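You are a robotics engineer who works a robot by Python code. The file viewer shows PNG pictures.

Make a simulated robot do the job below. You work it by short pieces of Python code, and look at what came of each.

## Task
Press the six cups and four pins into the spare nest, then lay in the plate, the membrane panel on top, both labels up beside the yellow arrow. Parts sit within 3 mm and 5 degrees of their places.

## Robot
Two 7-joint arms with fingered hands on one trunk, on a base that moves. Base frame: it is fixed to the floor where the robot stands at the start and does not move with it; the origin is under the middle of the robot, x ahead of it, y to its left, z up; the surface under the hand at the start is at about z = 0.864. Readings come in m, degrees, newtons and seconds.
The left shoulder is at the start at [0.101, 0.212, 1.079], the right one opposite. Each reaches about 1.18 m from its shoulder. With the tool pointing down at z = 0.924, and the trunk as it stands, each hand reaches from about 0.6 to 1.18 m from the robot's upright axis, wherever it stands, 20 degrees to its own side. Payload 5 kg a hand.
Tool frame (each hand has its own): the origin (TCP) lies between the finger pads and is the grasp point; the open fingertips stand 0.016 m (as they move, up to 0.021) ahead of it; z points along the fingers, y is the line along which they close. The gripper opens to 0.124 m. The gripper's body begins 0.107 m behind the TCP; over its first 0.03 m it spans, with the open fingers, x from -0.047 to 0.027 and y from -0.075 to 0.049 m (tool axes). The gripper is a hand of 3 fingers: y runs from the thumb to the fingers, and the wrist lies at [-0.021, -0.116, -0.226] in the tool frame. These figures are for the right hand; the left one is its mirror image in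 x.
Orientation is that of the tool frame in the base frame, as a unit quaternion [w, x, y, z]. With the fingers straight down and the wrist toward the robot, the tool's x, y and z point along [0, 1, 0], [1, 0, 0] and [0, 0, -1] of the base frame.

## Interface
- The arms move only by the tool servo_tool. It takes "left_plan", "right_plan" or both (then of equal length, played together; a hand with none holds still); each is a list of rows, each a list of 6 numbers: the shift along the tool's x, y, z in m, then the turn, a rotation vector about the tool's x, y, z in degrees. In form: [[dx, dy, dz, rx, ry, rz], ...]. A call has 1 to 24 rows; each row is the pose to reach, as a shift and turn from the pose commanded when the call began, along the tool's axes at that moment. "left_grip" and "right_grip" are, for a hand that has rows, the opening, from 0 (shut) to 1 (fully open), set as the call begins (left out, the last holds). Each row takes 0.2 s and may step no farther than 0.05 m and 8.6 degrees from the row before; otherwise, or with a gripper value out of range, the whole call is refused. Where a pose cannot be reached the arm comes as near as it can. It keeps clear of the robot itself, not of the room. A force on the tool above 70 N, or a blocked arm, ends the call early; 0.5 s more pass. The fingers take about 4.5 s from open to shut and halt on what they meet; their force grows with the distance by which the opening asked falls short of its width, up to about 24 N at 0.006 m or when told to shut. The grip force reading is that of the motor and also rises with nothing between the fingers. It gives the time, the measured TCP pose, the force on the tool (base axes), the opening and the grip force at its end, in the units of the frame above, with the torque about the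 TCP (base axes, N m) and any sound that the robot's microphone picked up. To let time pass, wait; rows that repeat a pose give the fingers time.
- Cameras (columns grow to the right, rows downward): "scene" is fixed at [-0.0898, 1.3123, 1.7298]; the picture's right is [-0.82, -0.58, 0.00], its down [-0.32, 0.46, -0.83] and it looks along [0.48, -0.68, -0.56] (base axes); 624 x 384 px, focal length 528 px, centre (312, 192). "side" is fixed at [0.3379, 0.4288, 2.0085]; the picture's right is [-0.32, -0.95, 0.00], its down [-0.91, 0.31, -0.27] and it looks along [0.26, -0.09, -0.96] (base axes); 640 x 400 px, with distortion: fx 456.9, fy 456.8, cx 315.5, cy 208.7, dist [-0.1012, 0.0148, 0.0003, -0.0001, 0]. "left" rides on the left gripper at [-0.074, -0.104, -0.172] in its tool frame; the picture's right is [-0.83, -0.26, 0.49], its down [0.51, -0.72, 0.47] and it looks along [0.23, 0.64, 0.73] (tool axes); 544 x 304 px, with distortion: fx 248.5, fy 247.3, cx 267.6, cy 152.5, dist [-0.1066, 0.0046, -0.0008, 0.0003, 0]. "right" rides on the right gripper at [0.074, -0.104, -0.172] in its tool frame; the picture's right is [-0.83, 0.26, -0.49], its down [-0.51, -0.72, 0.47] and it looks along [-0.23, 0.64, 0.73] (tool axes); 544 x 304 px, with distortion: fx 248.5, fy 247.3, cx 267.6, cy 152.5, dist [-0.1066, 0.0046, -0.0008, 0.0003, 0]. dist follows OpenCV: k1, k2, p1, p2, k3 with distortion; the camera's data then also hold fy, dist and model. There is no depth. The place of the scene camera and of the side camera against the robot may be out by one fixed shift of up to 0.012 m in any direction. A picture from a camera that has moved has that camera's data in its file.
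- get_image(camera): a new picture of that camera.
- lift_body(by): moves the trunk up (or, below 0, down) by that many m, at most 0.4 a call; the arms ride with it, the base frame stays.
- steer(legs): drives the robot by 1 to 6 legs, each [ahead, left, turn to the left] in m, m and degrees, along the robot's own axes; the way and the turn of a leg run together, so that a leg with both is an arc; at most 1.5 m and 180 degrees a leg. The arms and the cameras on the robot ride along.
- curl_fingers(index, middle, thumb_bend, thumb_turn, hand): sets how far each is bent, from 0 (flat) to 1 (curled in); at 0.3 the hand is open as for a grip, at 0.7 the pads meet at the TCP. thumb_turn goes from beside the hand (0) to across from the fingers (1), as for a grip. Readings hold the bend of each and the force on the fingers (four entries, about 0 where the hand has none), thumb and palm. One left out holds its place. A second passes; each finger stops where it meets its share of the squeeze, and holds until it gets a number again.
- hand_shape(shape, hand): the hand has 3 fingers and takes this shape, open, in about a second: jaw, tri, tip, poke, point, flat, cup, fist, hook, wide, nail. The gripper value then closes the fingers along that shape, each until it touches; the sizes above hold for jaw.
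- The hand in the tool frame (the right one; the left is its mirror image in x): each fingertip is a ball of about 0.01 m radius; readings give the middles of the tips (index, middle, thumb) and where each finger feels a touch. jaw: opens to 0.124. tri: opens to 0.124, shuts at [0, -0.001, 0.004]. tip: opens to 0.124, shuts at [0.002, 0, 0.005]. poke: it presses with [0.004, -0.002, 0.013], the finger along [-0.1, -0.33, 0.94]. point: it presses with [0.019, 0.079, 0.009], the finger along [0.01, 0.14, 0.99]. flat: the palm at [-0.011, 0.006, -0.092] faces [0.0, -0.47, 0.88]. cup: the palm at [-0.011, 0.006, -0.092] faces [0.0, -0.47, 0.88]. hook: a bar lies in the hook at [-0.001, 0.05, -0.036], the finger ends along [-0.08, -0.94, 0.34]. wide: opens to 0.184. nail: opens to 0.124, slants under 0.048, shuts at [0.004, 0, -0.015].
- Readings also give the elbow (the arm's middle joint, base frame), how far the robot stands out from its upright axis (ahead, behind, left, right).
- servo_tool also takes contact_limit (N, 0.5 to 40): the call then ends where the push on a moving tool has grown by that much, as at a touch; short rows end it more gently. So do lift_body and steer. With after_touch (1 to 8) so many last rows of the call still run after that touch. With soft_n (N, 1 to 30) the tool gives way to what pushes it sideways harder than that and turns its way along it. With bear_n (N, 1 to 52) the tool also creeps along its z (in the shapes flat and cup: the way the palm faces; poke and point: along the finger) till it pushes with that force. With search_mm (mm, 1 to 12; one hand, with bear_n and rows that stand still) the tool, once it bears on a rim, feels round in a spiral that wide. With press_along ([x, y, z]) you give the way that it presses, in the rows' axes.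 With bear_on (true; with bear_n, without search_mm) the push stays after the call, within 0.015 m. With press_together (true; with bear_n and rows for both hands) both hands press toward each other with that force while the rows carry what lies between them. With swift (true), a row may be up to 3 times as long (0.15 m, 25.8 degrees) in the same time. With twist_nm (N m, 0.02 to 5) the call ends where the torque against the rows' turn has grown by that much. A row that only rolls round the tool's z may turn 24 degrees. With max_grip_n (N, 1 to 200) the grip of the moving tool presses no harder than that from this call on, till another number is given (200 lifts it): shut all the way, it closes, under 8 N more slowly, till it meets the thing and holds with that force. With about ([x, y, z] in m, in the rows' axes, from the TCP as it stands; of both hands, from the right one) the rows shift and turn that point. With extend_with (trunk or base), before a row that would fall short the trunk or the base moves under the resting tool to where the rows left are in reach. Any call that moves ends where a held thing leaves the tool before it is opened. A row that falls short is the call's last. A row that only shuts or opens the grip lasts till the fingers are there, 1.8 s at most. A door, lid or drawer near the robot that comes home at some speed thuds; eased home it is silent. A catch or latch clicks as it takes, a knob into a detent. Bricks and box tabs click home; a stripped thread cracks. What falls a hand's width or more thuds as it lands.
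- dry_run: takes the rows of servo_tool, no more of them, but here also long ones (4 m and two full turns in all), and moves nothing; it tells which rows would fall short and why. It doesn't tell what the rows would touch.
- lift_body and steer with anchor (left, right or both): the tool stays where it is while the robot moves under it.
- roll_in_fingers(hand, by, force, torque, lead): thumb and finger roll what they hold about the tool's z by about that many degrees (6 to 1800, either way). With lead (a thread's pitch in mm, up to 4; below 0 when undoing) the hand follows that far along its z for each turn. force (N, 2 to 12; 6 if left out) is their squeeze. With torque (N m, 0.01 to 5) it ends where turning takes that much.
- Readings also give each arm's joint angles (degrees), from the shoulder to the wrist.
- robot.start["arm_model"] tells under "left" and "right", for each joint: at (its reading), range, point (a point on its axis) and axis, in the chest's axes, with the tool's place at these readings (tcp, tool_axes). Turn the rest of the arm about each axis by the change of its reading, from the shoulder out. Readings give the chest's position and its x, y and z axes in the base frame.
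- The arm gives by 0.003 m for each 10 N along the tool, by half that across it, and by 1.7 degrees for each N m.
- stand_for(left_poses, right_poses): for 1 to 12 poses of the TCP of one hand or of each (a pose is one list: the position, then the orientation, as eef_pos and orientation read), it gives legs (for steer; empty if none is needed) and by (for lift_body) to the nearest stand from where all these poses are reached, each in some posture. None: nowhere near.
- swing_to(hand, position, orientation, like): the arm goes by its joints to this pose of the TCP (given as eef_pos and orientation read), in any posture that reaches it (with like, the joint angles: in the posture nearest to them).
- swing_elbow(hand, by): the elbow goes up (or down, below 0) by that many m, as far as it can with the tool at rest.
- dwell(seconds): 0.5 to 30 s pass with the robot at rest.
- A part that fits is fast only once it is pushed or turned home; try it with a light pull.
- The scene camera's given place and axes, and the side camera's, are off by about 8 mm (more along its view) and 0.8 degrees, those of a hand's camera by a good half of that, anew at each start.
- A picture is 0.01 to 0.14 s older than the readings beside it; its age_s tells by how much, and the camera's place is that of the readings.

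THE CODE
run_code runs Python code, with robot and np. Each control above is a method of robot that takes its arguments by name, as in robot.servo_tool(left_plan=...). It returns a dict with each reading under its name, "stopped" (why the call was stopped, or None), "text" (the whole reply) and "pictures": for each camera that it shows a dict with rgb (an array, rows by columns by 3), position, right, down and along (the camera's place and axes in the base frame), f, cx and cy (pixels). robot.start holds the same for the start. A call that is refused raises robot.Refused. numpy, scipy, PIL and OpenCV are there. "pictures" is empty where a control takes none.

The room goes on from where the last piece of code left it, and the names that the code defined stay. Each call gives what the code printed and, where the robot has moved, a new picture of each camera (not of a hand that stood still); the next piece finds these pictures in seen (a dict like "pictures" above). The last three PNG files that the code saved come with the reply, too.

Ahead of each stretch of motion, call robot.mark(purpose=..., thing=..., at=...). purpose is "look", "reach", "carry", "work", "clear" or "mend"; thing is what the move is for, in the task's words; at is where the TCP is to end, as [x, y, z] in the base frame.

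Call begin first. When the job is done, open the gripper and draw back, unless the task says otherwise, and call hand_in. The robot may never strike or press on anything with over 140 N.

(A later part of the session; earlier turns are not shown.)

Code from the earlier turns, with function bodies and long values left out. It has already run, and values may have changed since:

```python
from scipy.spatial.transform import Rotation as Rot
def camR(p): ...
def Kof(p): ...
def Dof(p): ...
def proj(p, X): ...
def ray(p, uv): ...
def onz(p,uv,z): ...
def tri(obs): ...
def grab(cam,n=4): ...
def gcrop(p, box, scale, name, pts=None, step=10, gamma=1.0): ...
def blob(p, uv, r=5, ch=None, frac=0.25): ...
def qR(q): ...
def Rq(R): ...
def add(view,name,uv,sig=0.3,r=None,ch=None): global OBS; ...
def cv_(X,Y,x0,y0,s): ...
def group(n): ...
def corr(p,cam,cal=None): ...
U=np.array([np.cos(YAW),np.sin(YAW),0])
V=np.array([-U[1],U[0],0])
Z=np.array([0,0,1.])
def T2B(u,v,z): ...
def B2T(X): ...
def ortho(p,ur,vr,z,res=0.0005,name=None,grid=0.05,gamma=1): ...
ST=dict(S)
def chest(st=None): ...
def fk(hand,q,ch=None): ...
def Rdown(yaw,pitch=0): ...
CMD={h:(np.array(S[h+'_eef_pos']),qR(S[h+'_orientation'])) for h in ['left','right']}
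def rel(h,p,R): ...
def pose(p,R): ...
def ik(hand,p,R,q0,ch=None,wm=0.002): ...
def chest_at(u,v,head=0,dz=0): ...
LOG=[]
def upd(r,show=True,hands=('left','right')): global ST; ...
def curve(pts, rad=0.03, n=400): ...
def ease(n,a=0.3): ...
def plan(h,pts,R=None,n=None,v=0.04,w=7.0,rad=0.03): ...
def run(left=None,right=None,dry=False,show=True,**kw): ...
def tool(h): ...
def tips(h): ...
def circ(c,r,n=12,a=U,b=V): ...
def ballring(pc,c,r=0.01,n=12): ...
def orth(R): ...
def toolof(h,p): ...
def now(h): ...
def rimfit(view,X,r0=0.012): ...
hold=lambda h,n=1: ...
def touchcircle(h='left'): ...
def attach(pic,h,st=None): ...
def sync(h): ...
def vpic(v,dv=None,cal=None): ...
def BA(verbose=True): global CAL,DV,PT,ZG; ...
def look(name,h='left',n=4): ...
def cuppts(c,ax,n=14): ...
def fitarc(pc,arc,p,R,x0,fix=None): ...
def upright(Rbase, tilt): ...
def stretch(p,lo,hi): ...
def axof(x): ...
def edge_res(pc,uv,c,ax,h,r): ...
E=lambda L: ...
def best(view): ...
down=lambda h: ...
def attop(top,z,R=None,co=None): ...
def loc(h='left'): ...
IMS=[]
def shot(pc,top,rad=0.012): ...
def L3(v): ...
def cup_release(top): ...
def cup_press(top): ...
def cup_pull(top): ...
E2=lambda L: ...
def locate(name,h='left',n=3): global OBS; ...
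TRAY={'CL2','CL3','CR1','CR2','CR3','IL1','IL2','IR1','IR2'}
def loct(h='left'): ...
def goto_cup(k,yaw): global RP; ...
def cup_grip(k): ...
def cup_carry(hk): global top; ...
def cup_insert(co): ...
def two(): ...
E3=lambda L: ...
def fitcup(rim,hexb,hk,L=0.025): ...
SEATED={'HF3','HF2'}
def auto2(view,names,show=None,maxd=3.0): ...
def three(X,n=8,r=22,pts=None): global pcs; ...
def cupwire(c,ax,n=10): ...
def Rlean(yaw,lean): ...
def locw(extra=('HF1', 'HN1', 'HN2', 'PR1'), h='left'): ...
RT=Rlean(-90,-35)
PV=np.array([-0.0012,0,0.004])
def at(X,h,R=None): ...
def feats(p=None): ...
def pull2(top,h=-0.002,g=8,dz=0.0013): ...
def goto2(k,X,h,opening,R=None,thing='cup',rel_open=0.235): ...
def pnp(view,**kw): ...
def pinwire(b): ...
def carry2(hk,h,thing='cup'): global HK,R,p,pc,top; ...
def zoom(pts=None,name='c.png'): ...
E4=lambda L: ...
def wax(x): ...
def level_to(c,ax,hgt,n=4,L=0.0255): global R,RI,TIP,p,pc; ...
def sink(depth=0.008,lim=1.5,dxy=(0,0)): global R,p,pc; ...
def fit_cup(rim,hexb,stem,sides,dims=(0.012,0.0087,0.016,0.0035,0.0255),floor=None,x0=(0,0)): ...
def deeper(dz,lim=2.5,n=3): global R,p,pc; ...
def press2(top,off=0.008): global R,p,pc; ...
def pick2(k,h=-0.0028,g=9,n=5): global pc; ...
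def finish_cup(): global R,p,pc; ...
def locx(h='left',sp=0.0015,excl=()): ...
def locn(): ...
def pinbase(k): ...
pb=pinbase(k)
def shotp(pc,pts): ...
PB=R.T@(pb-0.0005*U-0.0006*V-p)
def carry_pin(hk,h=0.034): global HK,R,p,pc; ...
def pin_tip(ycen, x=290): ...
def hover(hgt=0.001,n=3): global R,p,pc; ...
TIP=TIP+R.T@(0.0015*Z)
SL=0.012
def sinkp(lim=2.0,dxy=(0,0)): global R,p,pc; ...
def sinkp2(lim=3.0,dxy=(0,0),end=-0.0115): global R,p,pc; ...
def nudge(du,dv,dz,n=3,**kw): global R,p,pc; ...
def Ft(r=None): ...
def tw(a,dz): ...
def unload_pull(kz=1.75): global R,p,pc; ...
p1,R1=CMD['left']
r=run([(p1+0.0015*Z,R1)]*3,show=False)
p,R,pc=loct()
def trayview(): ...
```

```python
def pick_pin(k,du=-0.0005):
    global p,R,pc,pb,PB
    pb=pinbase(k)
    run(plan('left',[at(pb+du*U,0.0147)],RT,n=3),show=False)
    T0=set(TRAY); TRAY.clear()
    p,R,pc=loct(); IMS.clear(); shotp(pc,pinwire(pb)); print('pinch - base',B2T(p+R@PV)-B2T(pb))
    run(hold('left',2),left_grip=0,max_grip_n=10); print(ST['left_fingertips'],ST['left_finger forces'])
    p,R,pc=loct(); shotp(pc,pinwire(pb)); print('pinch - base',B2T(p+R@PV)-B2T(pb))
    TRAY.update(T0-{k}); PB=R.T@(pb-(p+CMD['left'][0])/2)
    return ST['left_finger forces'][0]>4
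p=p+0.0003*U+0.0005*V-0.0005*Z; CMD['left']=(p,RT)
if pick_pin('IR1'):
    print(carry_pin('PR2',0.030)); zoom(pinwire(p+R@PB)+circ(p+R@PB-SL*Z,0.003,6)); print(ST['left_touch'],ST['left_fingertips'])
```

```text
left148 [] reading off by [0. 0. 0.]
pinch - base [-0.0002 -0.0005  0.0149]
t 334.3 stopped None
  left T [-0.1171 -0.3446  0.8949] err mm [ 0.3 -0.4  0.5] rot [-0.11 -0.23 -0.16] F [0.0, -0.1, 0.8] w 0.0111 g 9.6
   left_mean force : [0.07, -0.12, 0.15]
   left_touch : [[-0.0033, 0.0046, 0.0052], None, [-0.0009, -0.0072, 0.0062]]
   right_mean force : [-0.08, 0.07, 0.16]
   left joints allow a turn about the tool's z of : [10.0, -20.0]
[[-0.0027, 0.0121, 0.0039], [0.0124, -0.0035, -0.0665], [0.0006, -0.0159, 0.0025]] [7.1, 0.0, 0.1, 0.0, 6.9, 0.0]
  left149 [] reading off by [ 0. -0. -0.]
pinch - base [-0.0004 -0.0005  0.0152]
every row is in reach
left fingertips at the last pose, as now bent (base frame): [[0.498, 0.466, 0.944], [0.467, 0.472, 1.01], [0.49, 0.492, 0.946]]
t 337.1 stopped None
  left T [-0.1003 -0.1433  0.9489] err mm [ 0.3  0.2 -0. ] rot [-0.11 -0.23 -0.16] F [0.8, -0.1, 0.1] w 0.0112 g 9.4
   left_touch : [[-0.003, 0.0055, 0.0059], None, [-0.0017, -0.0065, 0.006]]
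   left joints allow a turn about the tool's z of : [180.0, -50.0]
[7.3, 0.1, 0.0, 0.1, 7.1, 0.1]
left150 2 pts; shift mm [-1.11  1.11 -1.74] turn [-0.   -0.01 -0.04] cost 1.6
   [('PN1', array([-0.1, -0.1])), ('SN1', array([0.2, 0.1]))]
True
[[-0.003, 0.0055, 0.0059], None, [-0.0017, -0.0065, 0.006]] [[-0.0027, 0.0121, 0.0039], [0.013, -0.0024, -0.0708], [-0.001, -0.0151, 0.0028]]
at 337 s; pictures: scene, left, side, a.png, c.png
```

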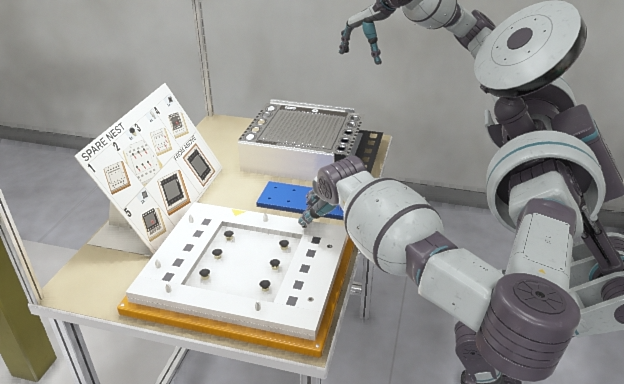

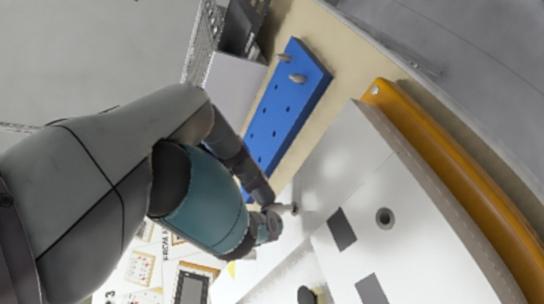

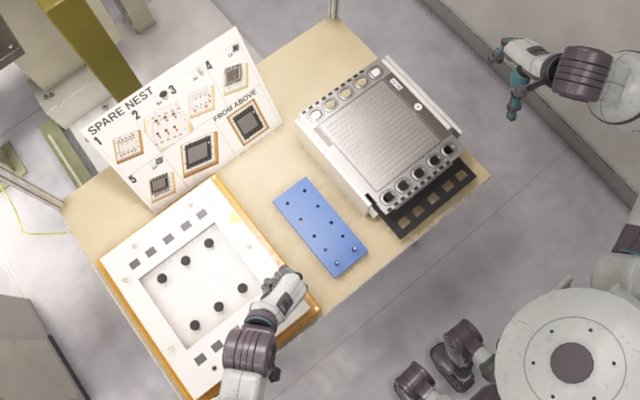

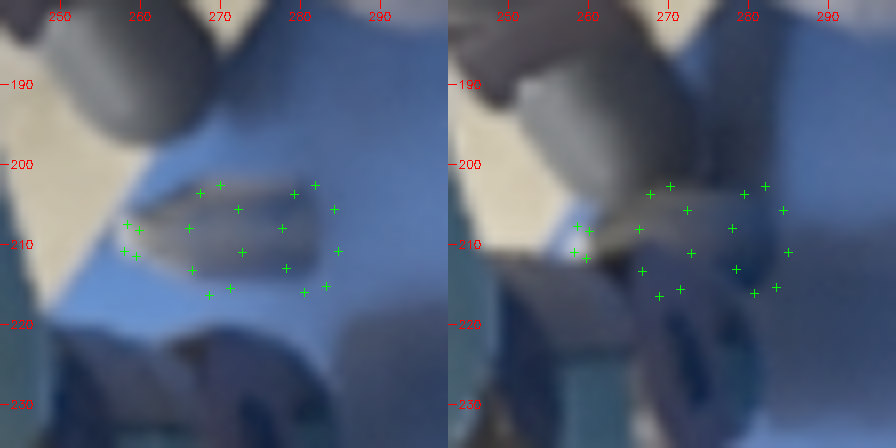

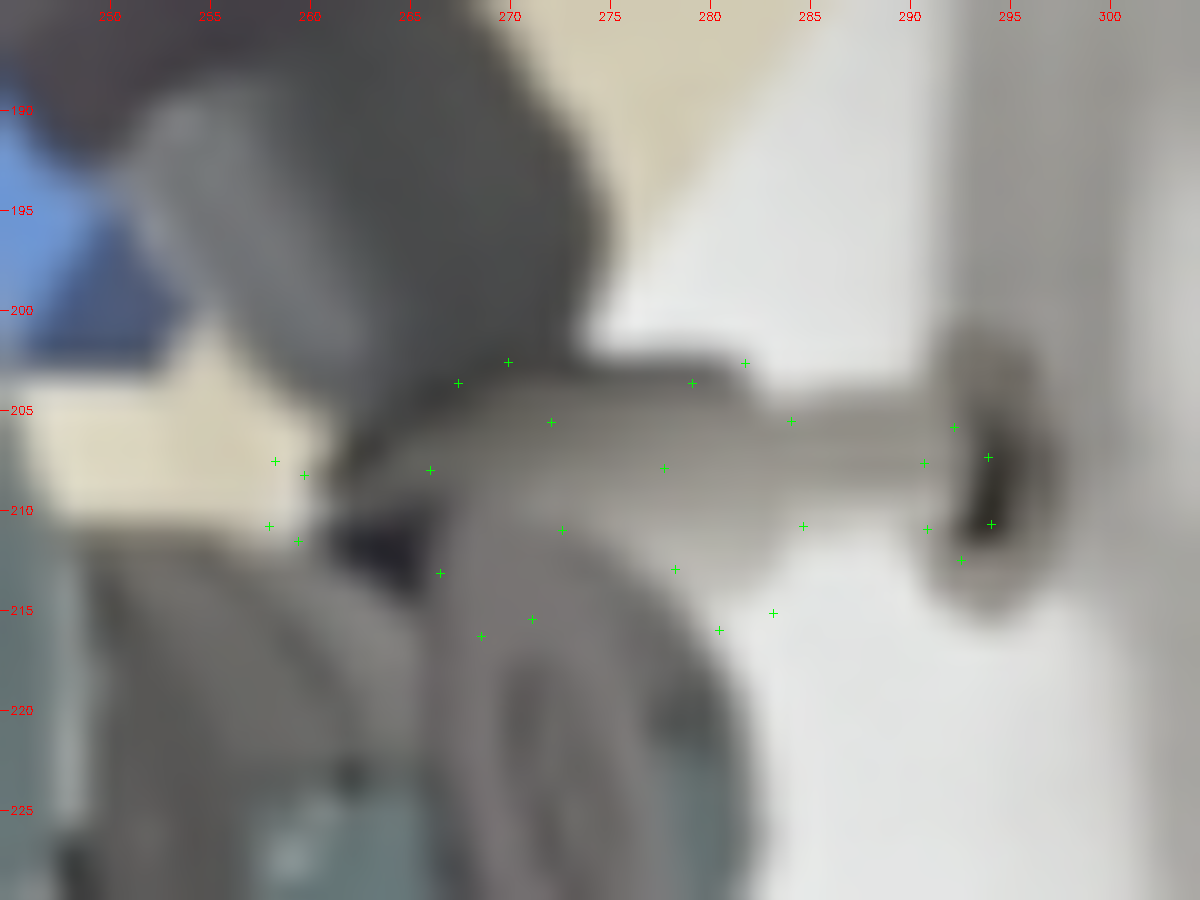

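```python
def pin_axis(ysh,ytip,share_v=1.0):
    # ysh, ytip: rows of the pin's centre line at the shoulder and at the stem's end
    b=p+R@PB; d=b-pc['position']; lat=np.cross(Z,d); lat/=np.linalg.norm(lat)
    sh=b+0.012*Z; y0=proj(pc,sh)[0][1]; s=(ysh-y0)/(proj(pc,sh+0.001*lat)[0][1]-y0)*0.001; sh=sh+s*lat
    t=sh-(0.012+SL)*Z; dr=share_v*V+(1-share_v)*U; y0=proj(pc,t)[0][1]; s2=(ytip-y0)/(proj(pc,t+0.001*dr)[0][1]-y0)*0.001; t=t+s2*dr
    ax=(t-sh)/np.linalg.norm(t-sh); print('shift',s*1000,'tilt',np.degrees([ax@U,ax@V]),'tip-hole',B2T(t)-B2T(PT[HK]),proj(pc,[sh,t]))
    return sh,ax
sh,ax=pin_axis(208.85,206.6,0.85)
level_to(sh,ax,0.0015,n=3,L=0.012+SL)
```

```text
shift -0.5317240782872468 tilt [-0.808  -4.5788] tip-hole [-0.0005 -0.0006  0.0013] [[269.236  208.8507]
 [291.8683 206.6115]]
t 338.1 stopped None
  left T [-0.1017 -0.1449  0.9486] err mm [-0.4 -1.4  1.2] rot [ 0.01 -0.14 -0.07] F [-0.3, -0.3, -0.2] w 0.0112 g 10.2
   left_touch : [[-0.0029, 0.0052, 0.0048], None, [-0.0022, -0.0067, 0.0055]]
   left joints allow a turn about the tool's z of : [180.0, -40.0]
left151 2 pts; shift mm [ 0.07  1.69 -0.17] turn [0.01 0.   0.04] cost 2.1
   [('PN1', array([0. , 0.2])), ('SN1', array([-0.1, -0.4]))]
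tip - hole [-0.0002  0.0005  0.0026]
at 338 s; pictures: scene, left, side, c.png
```

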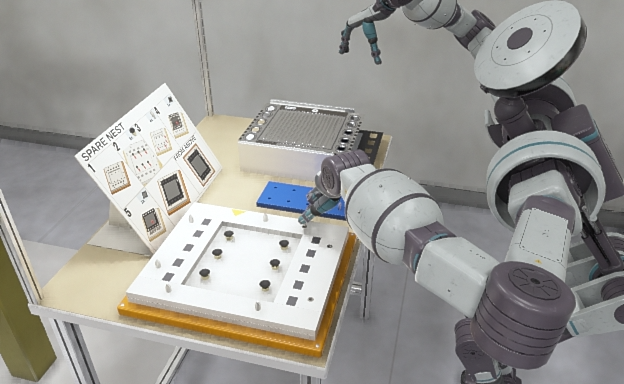

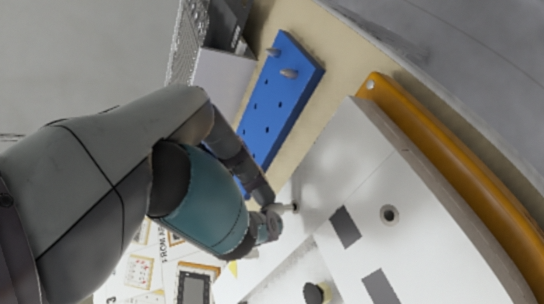

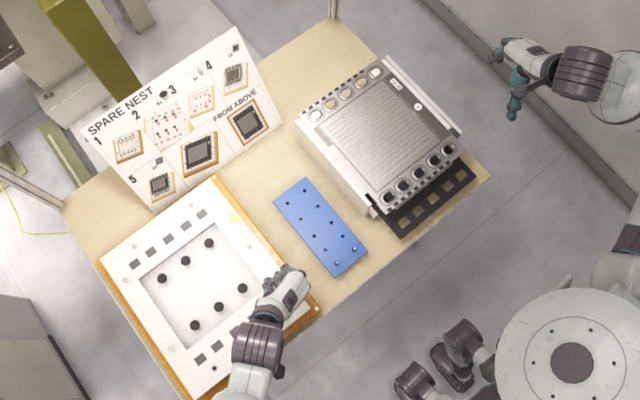

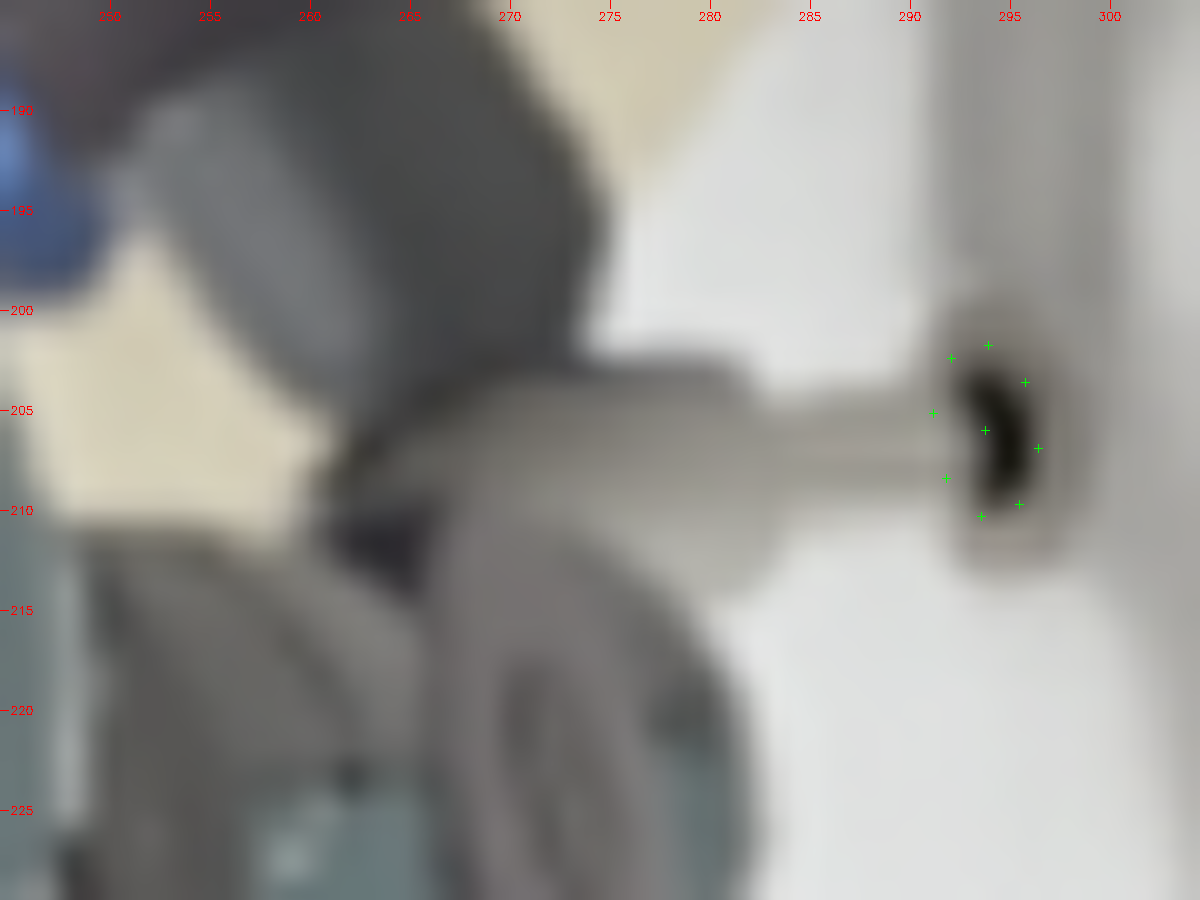

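```python
sinkp(2.0,dxy=(-0.0001,0.0003)); print(ST['left_touch'],Ft())
```

```text
t 339.9 stopped stopped in row 7 (left hand): the force on the tool changed by as much as was asked; the commanded pose now lies on the row's line, as far along as the tool got
  left T [-0.1013 -0.145   0.9421] err mm [ 0.3 -1.5  7.2] rot [ 0.01 -0.14 -0.07] F [-0.5, 0.3, -0.5] w 0.0111 g 9.9
   left_touch : [[-0.0028, 0.0043, 0.0043], None, [-0.002, -0.0076, 0.0064]]
   left joints allow a turn about the tool's z of : [190.0, -40.0]
   stopped in row 7 (left hand) : the force on the tool changed by as much as was asked; the commanded pose now lies on the row's line, as far along as the tool got
left152 2 pts; shift mm [-0.54  0.55 -0.85] turn [-0.    0.    0.07] cost 2.8
   [('PN1', array([0.1, 0.2])), ('SN1', array([-0.2, -0.6]))]
tip - hole [-0.0007 -0.0005 -0.0046] [7.0, 0.1, 0.0, 0.1, 7.1, 0.0]
[[-0.0028, 0.0043, 0.0043], None, [-0.002, -0.0076, 0.0064]] [-0.4  0.5 -0.5]
at 340 s; pictures: scene, left, side, c.png
```

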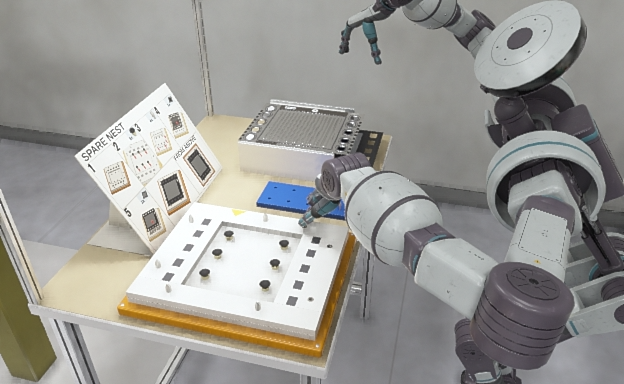

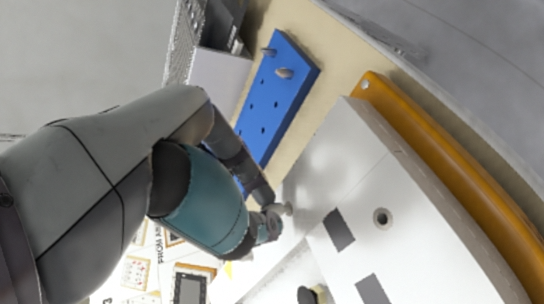

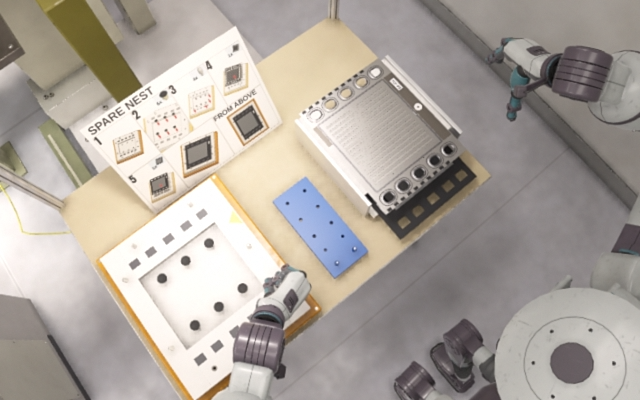

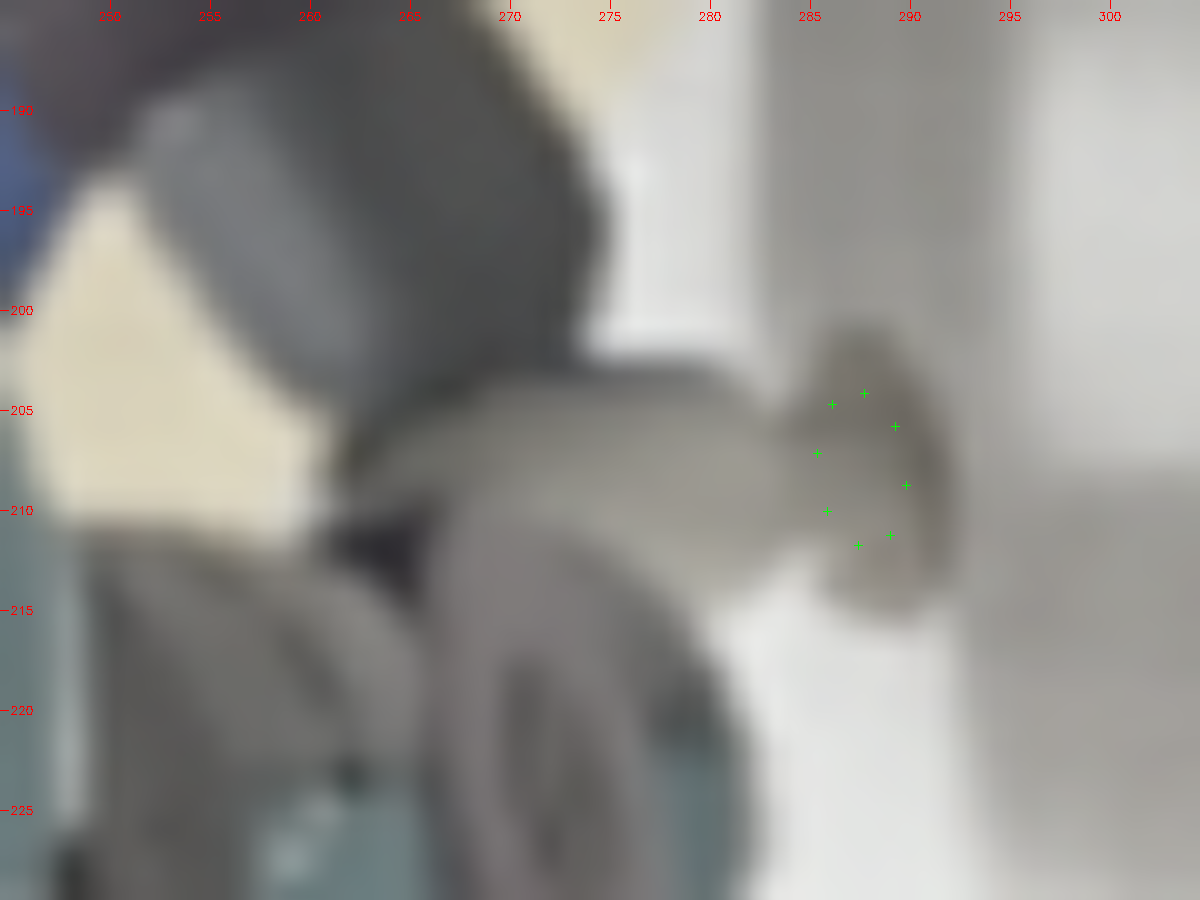

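```python
def twist_press(seq=((0,0),(0,3),(2,6),(6,9),(11,11),(14,12.5),(12,14),(7,15),(1,16),(-5,17),(-10,18),(-12,18.5),(-12,18.5),(-12,18.5)),fix=0.7):
    global p,R,pc,tw
    t=p+R@TIP; e=(PT[HK]-t)*[1,1,0]*fix; p0=CMD['left'][0]+e; R0=CMD['left'][1]; axp=t+e+0.001*U
    def tw(a,dz):
        Q=Rot.from_rotvec([0,0,np.radians(a)]).as_matrix(); return (axp+Q@(p0-axp)-dz*Z,Q@R0)
    pl=[tw(a,z*0.001) for a,z in seq]
    if 'short' in run(pl,dry=True)['text']: return None
    robot.mark(purpose='work',thing='pin',at=L3(p0-0.008*Z))
    r=run(pl,left_grip=0,max_grip_n=20); print(Ft(r),ST['left_fingertips'],ST['left_finger forces'])
    p,R,pc=locn(); print('pinch - hole',B2T(p+R@PV)-B2T(PT[HK])); zoom(pinwire(PT[HK]))
    return 'snap' in str(r.get('heard'))
print(twist_press())
```

```text
every row is in reach
left fingertips at the last pose, as now bent (base frame): [[0.496, 0.465, 0.917], [0.464, 0.47, 0.988], [0.493, 0.491, 0.921]]
t 342.7 stopped None
  left T [-0.1017 -0.1456  0.9336] err mm [ 0.2 -2.3 10.8] rot [-0.31 -1.17  0.48] F [4.7, -1.4, 21.5] w 0.0088 g 19.9
   left_mean force : [3.74, -1.05, 20.73]
   left_touch : [[-0.0054, 0.0084, 0.0112], None, [-0.0011, -0.007, 0.0058]]
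   right_mean force : [-0.28, -0.21, -0.15]
   left joints allow a turn about the tool's z of : [170.0, -60.0]
   heard : snap
[ 3.1 -2.3 20.7] [[-0.0034, 0.0114, 0.0058], [0.013, -0.0024, -0.0708], [0.0001, -0.0146, 0.0033]] [35.8, 0.0, 0.1, 0.0, 16.3, 0.0]
left153 2 pts; shift mm [-0.71  1.45 -0.02] turn [0.   0.   0.04] cost 2.1
   [('PN1', array([0.1, 0.1])), ('SN1', array([-0.3, -0.4]))]
pinch - hole [-0.001  -0.0007  0.0147]
True
at 343 s; pictures: scene, left, side, c.png
```

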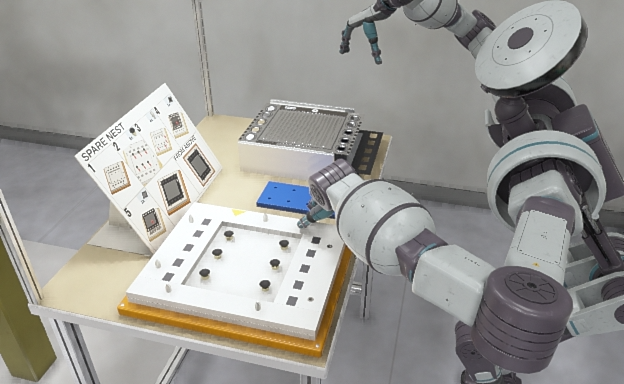

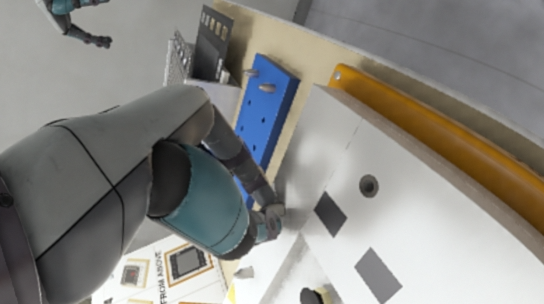

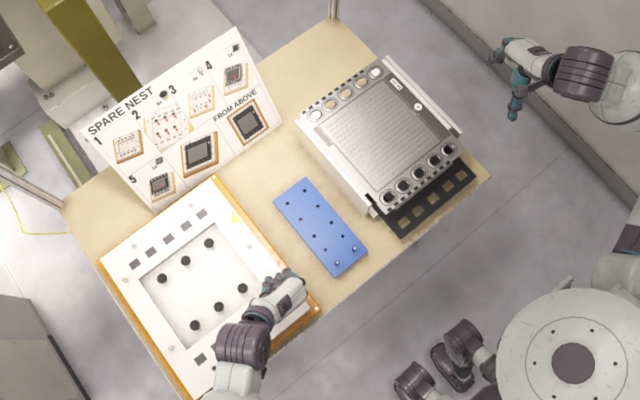

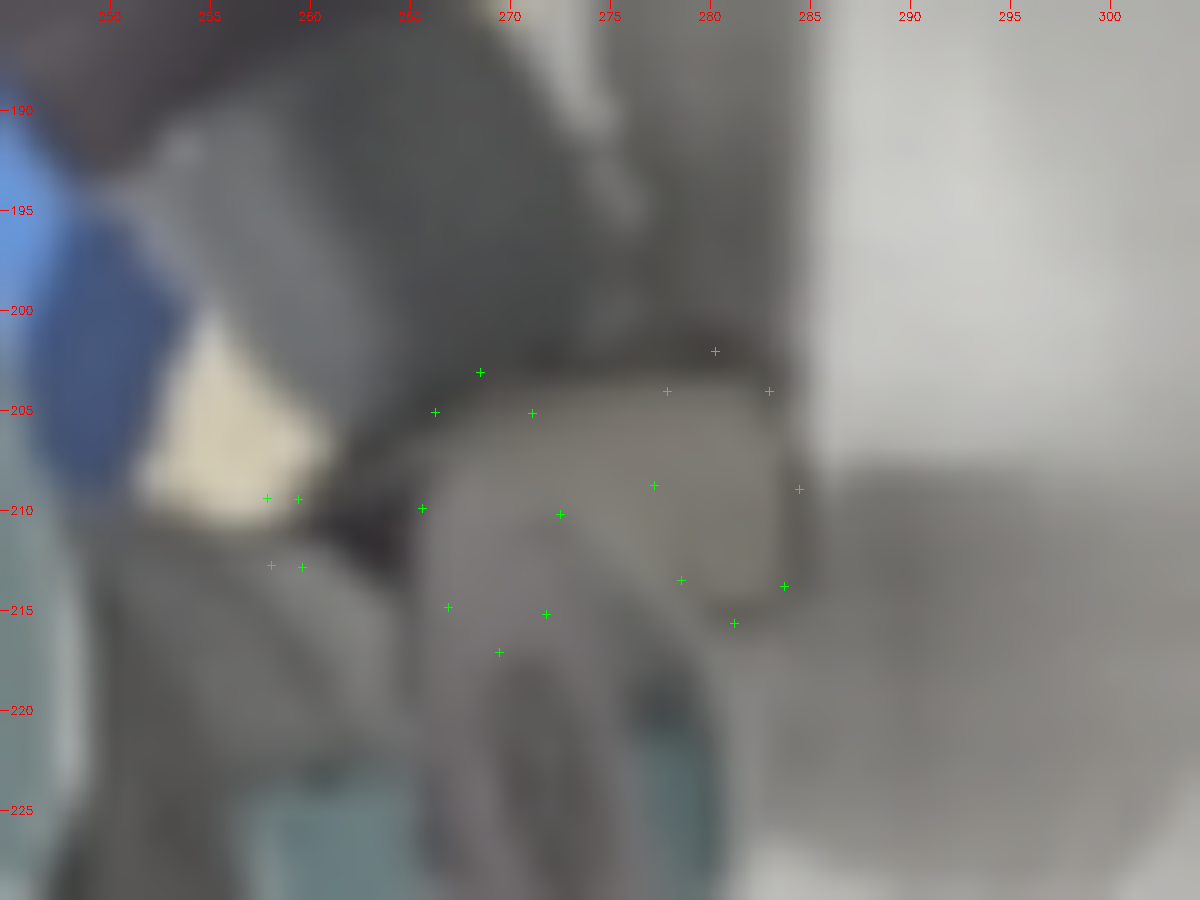

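```python
def unload_pull():
    global p,R,pc
    p1,R1=CMD['left']; F=Ft(); over=p[2]-p1[2]; print('overtravel',over)
    p2=p1+0.001*((F[0]/6.0)*U+(F[1]/6.0)*V)+(over+0.0012)*Z
    r=run([((p1+p2)/2,R1)]+[(p2,R1)]*3,left_grip=0,max_grip_n=16,show=False); F=Ft(r); print('unloaded',F,r.get('heard')); hd=str(r.get('heard'))
    if F[2]>-1.2:
        p3=p2+0.001*(F[0]/3.0*U+F[1]/3.0*V+min((F[2]+2.2)/1.5,3)*Z)
        r2=run([(p3,R1)]*3,show=False); F=Ft(r2); print('pull',F,r2.get('heard'),ST['left_finger forces']); hd+=str(r2.get('heard'))
    p,R,pc=locn(); print('pinch - hole',B2T(p+R@PV)-B2T(PT[HK])); zoom(pinwire(PT[HK]))
    CMD['left']=(p+0.001*Z,R1)
    return 'pop' not in hd and F[2]<-1.0
print(unload_pull())
```

```text
overtravel 0.01082599824200503
unloaded [-1.5 -1.6 -2.2] None
left154 2 pts; shift mm [-0.49 -0.07 -0.02] turn [-0.    0.02  0.09] cost 3.9
   [('PN1', array([0.1, 0.3])), ('SN1', array([-0.3, -0.8]))]
pinch - hole [ 0.0002 -0.0007  0.0148]
True
at 344 s; pictures: scene, side, c.png
```

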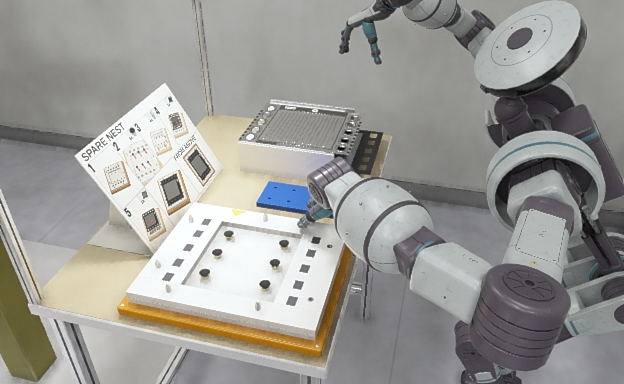

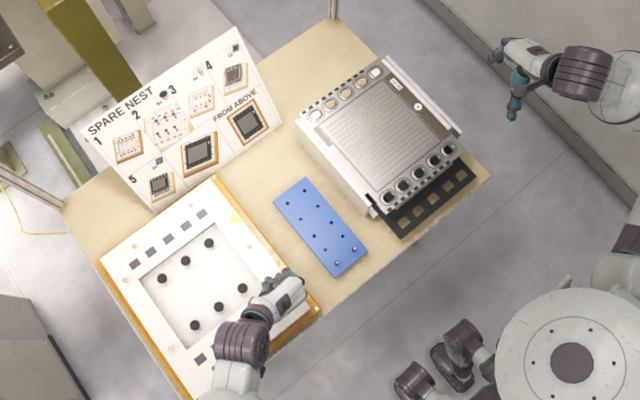

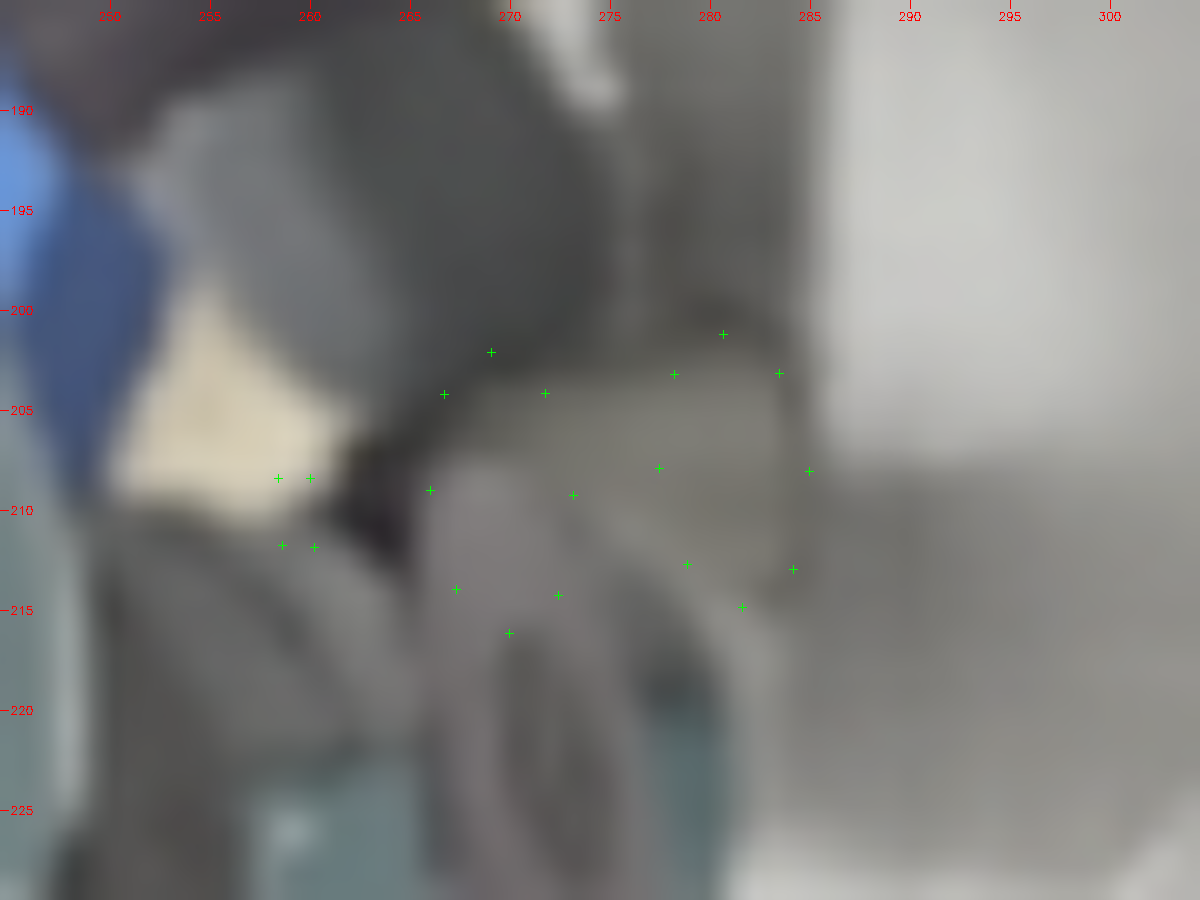

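```python
SEATED.add('PR2')
p0=CMD['left'][0]; good={}
for k in ('IR2','IL2'):
    tg=at(PT[k],0.012)
    pl=plan('left',[np.r_[p0[:2],0.975],np.r_[tg[:2],0.965],tg],RT,rad=0.04,v=0.045)+[(at(PT[k],-0.008),RT)]
    good[k]='short' not in run(pl,dry=True)['text']
print([ (l['time_s'],l['left_joint angles']) for l in LOG if l['time_s'] in (295.4,331.4,334.3)])
if good['IR2']:
    ok=goto2('IR2',PT['IR2'],0.012,0.2,thing='pin',rel_open=0.2)
    T0=set(TRAY); TRAY.clear(); p,R,pc=loct(); TRAY.update(T0); print(B2T(p),B2T(CMD['left'][0]),ST['left_joint angles']); trayview()
```

```text
every row is in reach
left fingertips at the last pose, as now bent (base frame): [[0.511, 0.256, 0.888], [0.478, 0.26, 0.96], [0.503, 0.28, 0.891]]
left hand would fall short: row 8 (row 8: joint 4 at its end (1 is at the shoulder); short by 0.01 m and 0.0 degrees; the last pose is in reach with the trunk moved by 0.05 m; with extend_with the robot looks for a place from which the rows are in reach)
left fingertips at the last pose, as now bent (base frame): [[0.491, 0.309, 0.888], [0.458, 0.313, 0.96], [0.484, 0.333, 0.891]]
[(295.4, [-16.0, 118.3, 53.6, 137.9, 74.2, -30.5, -15.8]), (331.4, [-14.2, 128.2, 51.8, 137.9, 62.7, -28.1, 2.0]), (334.3, [-17.0, 127.9, 52.0, 138.2, 58.3, -28.5, 4.2])]
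every row is in reach
left fingertips at the last pose, as now bent (base frame): [[0.516, 0.248, 0.909], [0.484, 0.265, 0.969], [0.501, 0.29, 0.911]]
t 347.8 stopped None
  left T [-0.1606 -0.3446  0.9149] err mm [ 1.2 -0.2  1.4] rot [ 0.07  0.02 -0.08] F [-0.7, -0.5, 0.2] w 0.0248 g 0.1
   left joints allow a turn about the tool's z of : [10.0, 0.0]
  left155 [] reading off by [0. 0. 0.]
[-0.1606 -0.3446  0.9149] [-0.1616 -0.344   0.9135] [-10.9, 127.3, 50.0, 143.8, 57.9, -30.0, 9.0]
at 348 s; pictures: scene, left, side, c.png
```

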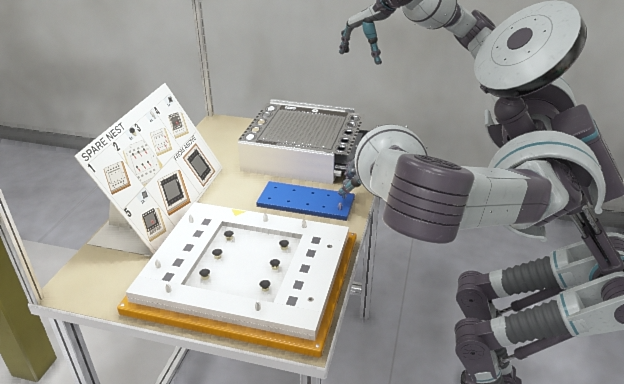

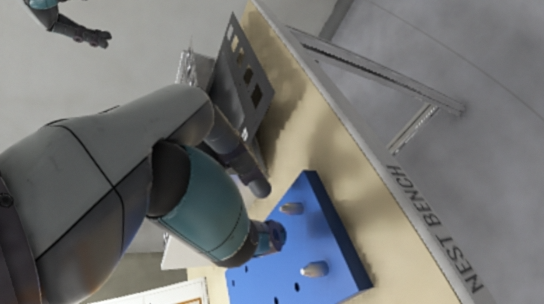

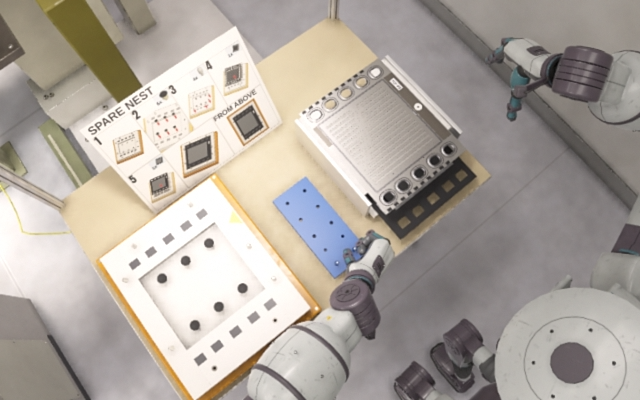

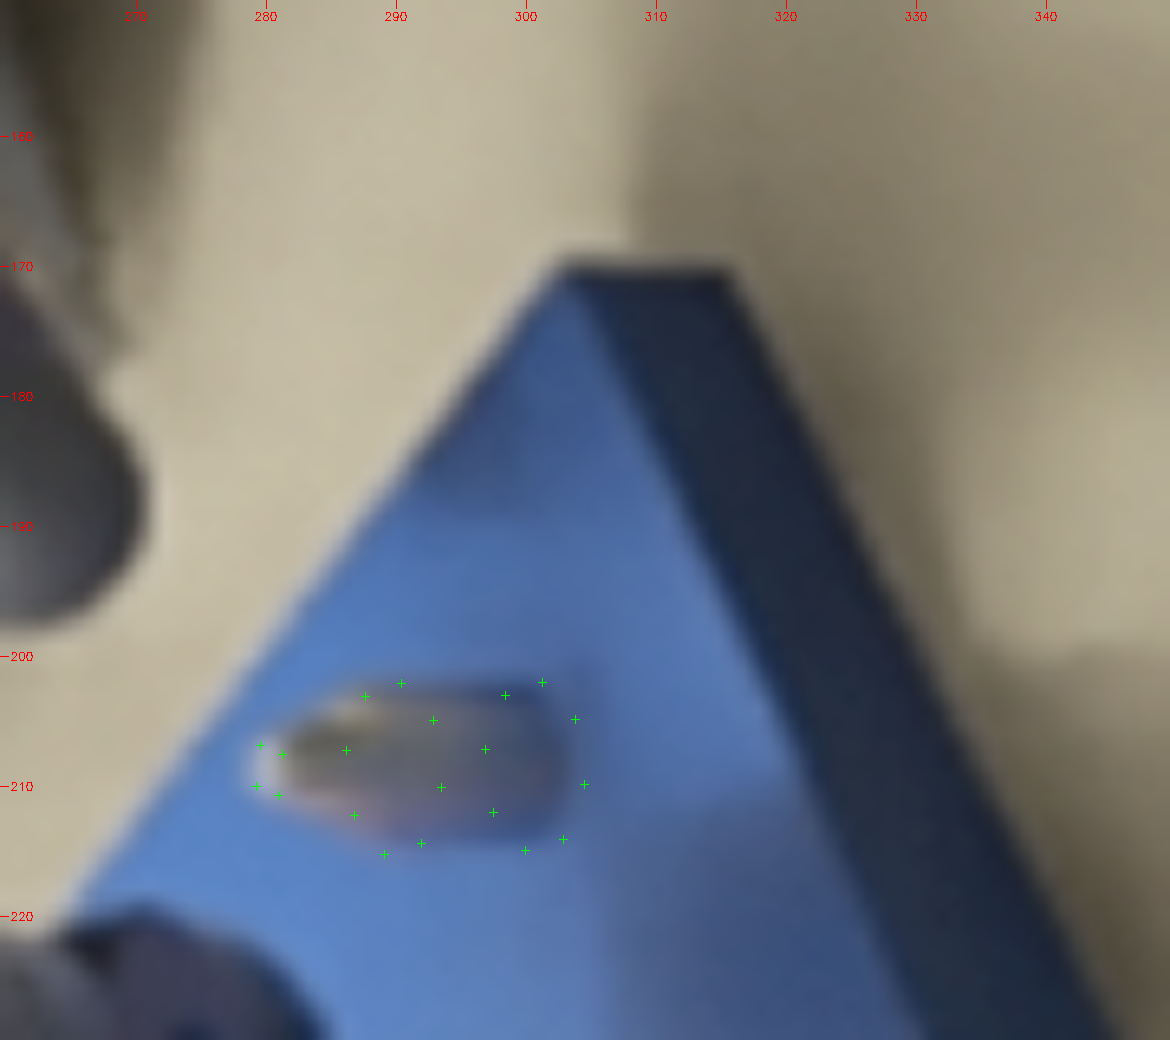

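```python
def carry_pin(hk,h=0.031):
    global p,R,pc,HK
    HK=hk; p0,R0=CMD['left']; tg=at(PT[hk],h)
    for via in ([np.r_[p0[:2],0.975],np.r_[tg[:2],0.975]],
                [np.r_[p0[:2],0.930],T2B(-0.145,-0.27,0.955),T2B(-0.145,-0.18,0.972),np.r_[tg[:2],0.972]],
                [np.r_[p0[:2],0.925],T2B(-0.125,-0.27,0.955),T2B(-0.135,-0.18,0.98),np.r_[tg[:2],0.975]]):
        pl=plan('left',via+[tg],RT,rad=0.02 if len(via)>2 else 0.04,v=0.035)
        if 'short' not in run(pl,dry=True)['text']: break
    else: return False
    print([B2T(q[0]) for q in pl[:4]])
    if np.linalg.norm((pl[0][0]-p0)[:2])>0.0005 or pl[0][0][2]-p0[2]<0.013 and np.linalg.norm((pl[1][0]-p0)[:2])>0.001:
        pl=[(p0+0.005*Z,RT),(p0+0.016*Z,RT)]+[q for q in pl if q[0][2]>p0[2]+0.018]
    robot.mark(purpose='carry',thing='pin',at=L3(at(PT[hk],0.015)))
    run(pl); print(ST['left_finger forces'])
    p,R,pc=locn(); CMD['left']=(p,RT); return True
p=p-0.0005*Z; CMD['left']=(p,RT)
if pick_pin('IR2'):
    print(carry_pin('PN2',0.032)); zoom(pinwire(p+R@PB)+circ(p+R@PB-SL*Z,0.003,6)); print(ST['left_touch'],ST['left_fingertips'])
```

```text
left156 [] reading off by [0. 0. 0.]
pinch - base [0.0023 0.0012 0.02  ]
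t 350.4 stopped None
  left T [-0.1595 -0.3431  0.9001] err mm [2.1 1.7 5.7] rot [ 0.1   0.03 -0.19] F [-0.3, -0.5, 1.2] w 0.004 g 6.8
   left_mean force : [0.14, -0.06, 0.23]
   left_touch : [[-0.0049, 0.0046, 0.0069], None, [-0.0041, -0.0021, 0.0047]]
   right_mean force : [-0.04, 0.06, 0.02]
   left joints allow a turn about the tool's z of : [20.0, 0.0]
[[-0.0033, 0.0125, 0.0037], [0.0121, -0.0052, -0.0657], [0.0003, -0.0104, 0.0027]] [4.8, 0.0, 0.0, 0.0, 4.0, 0.0]
  left157 [] reading off by [0. 0. 0.]
pinch - base [0.0021 0.0009 0.0204]
every row is in reach
left fingertips at the last pose, as now bent (base frame): [[0.351, 0.66, 0.951], [0.32, 0.667, 1.018], [0.344, 0.681, 0.954]]
[array([-0.1621, -0.344 ,  0.9006]), array([-0.1621, -0.344 ,  0.9125]), array([-0.1621, -0.344 ,  0.9301]), array([-0.1622, -0.3413,  0.953 ])]
t 354.9 stopped None
  left T [-0.1738  0.0896  0.9573] err mm [2.7 1.1 6.4] rot [-0.12  0.24 -0.01] F [0.2, 0.5, 0.2] w 0.0012 g 10.6
   left_touch : [[-0.0042, 0.0039, 0.0058], None, [-0.0043, -0.0016, 0.0064]]
   left joints allow a turn about the tool's z of : [130.0, -100.0]
[8.1, 0.1, 0.0, 0.0, 8.3, 0.1]
left158 2 pts; shift mm [ 0.    0.57 -0.41] turn [ 0.02  0.   -0.  ] cost 0.1
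   [('PN1', array([ 0. , -0.1])), ('PN2', array([-0., -0.]))]
True
[[-0.0042, 0.0039, 0.0058], None, [-0.0043, -0.0016, 0.0064]] [[-0.003, 0.0119, 0.0052], [0.0126, -0.0034, -0.0707], [0.0, -0.0089, 0.0027]]
at 355 s; pictures: scene, left, side, a.png, c.png
```

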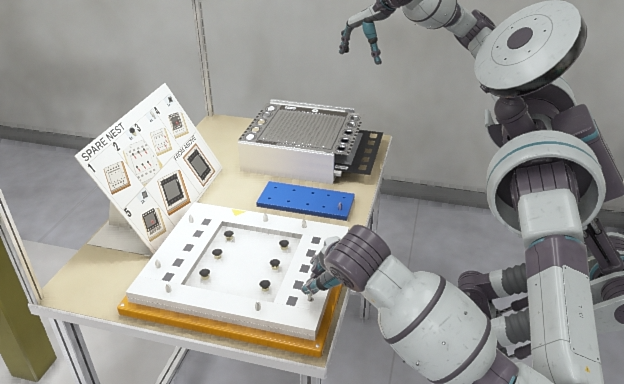

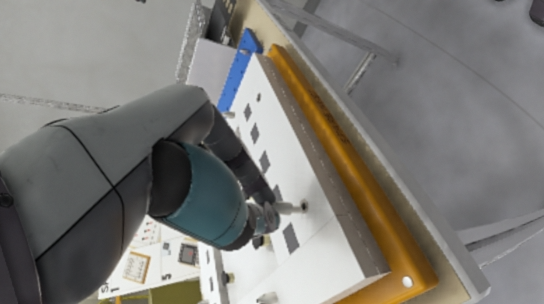

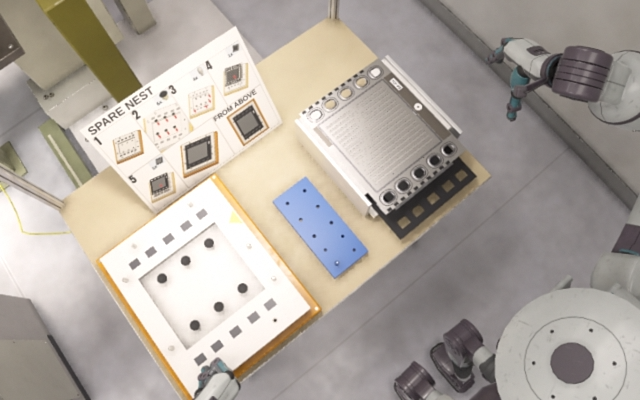

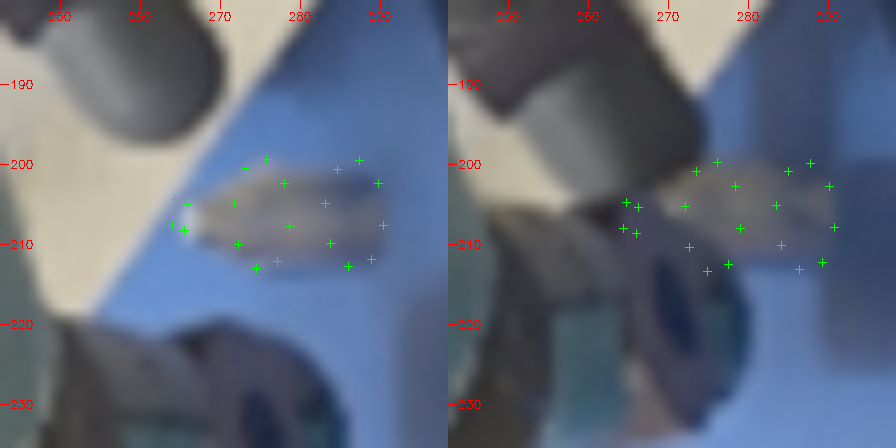

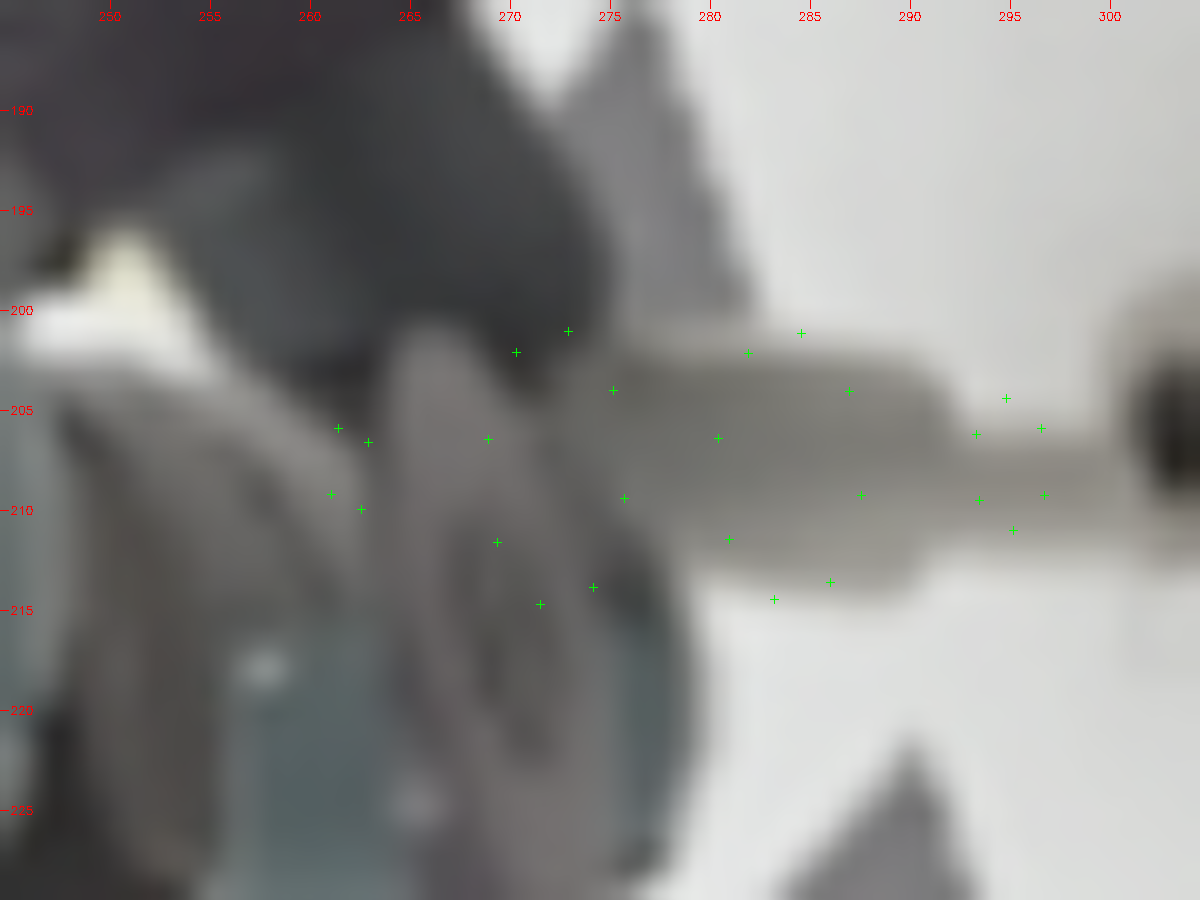

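```python
print(B2T(p+R@PV)-B2T(PT[HK]))
three(PT[HK]+0.016*Z,n=16,pts=pinwire(PT[HK]+0.015*Z)+circ(PT[HK],0.0035,6),r=11)
gcrop(pc,(255,185,315,230),20,'c.png',proj(pc,pinwire(PT[HK]+0.015*Z)+circ(PT[HK],0.0035,6)),step=5,gamma=0.8)
```

```text
[0.0031 0.0007 0.038 ]
left 267 184 14
side 201 357 28
scene 299 282 28
at 355 s; pictures: b.png, c.png
```

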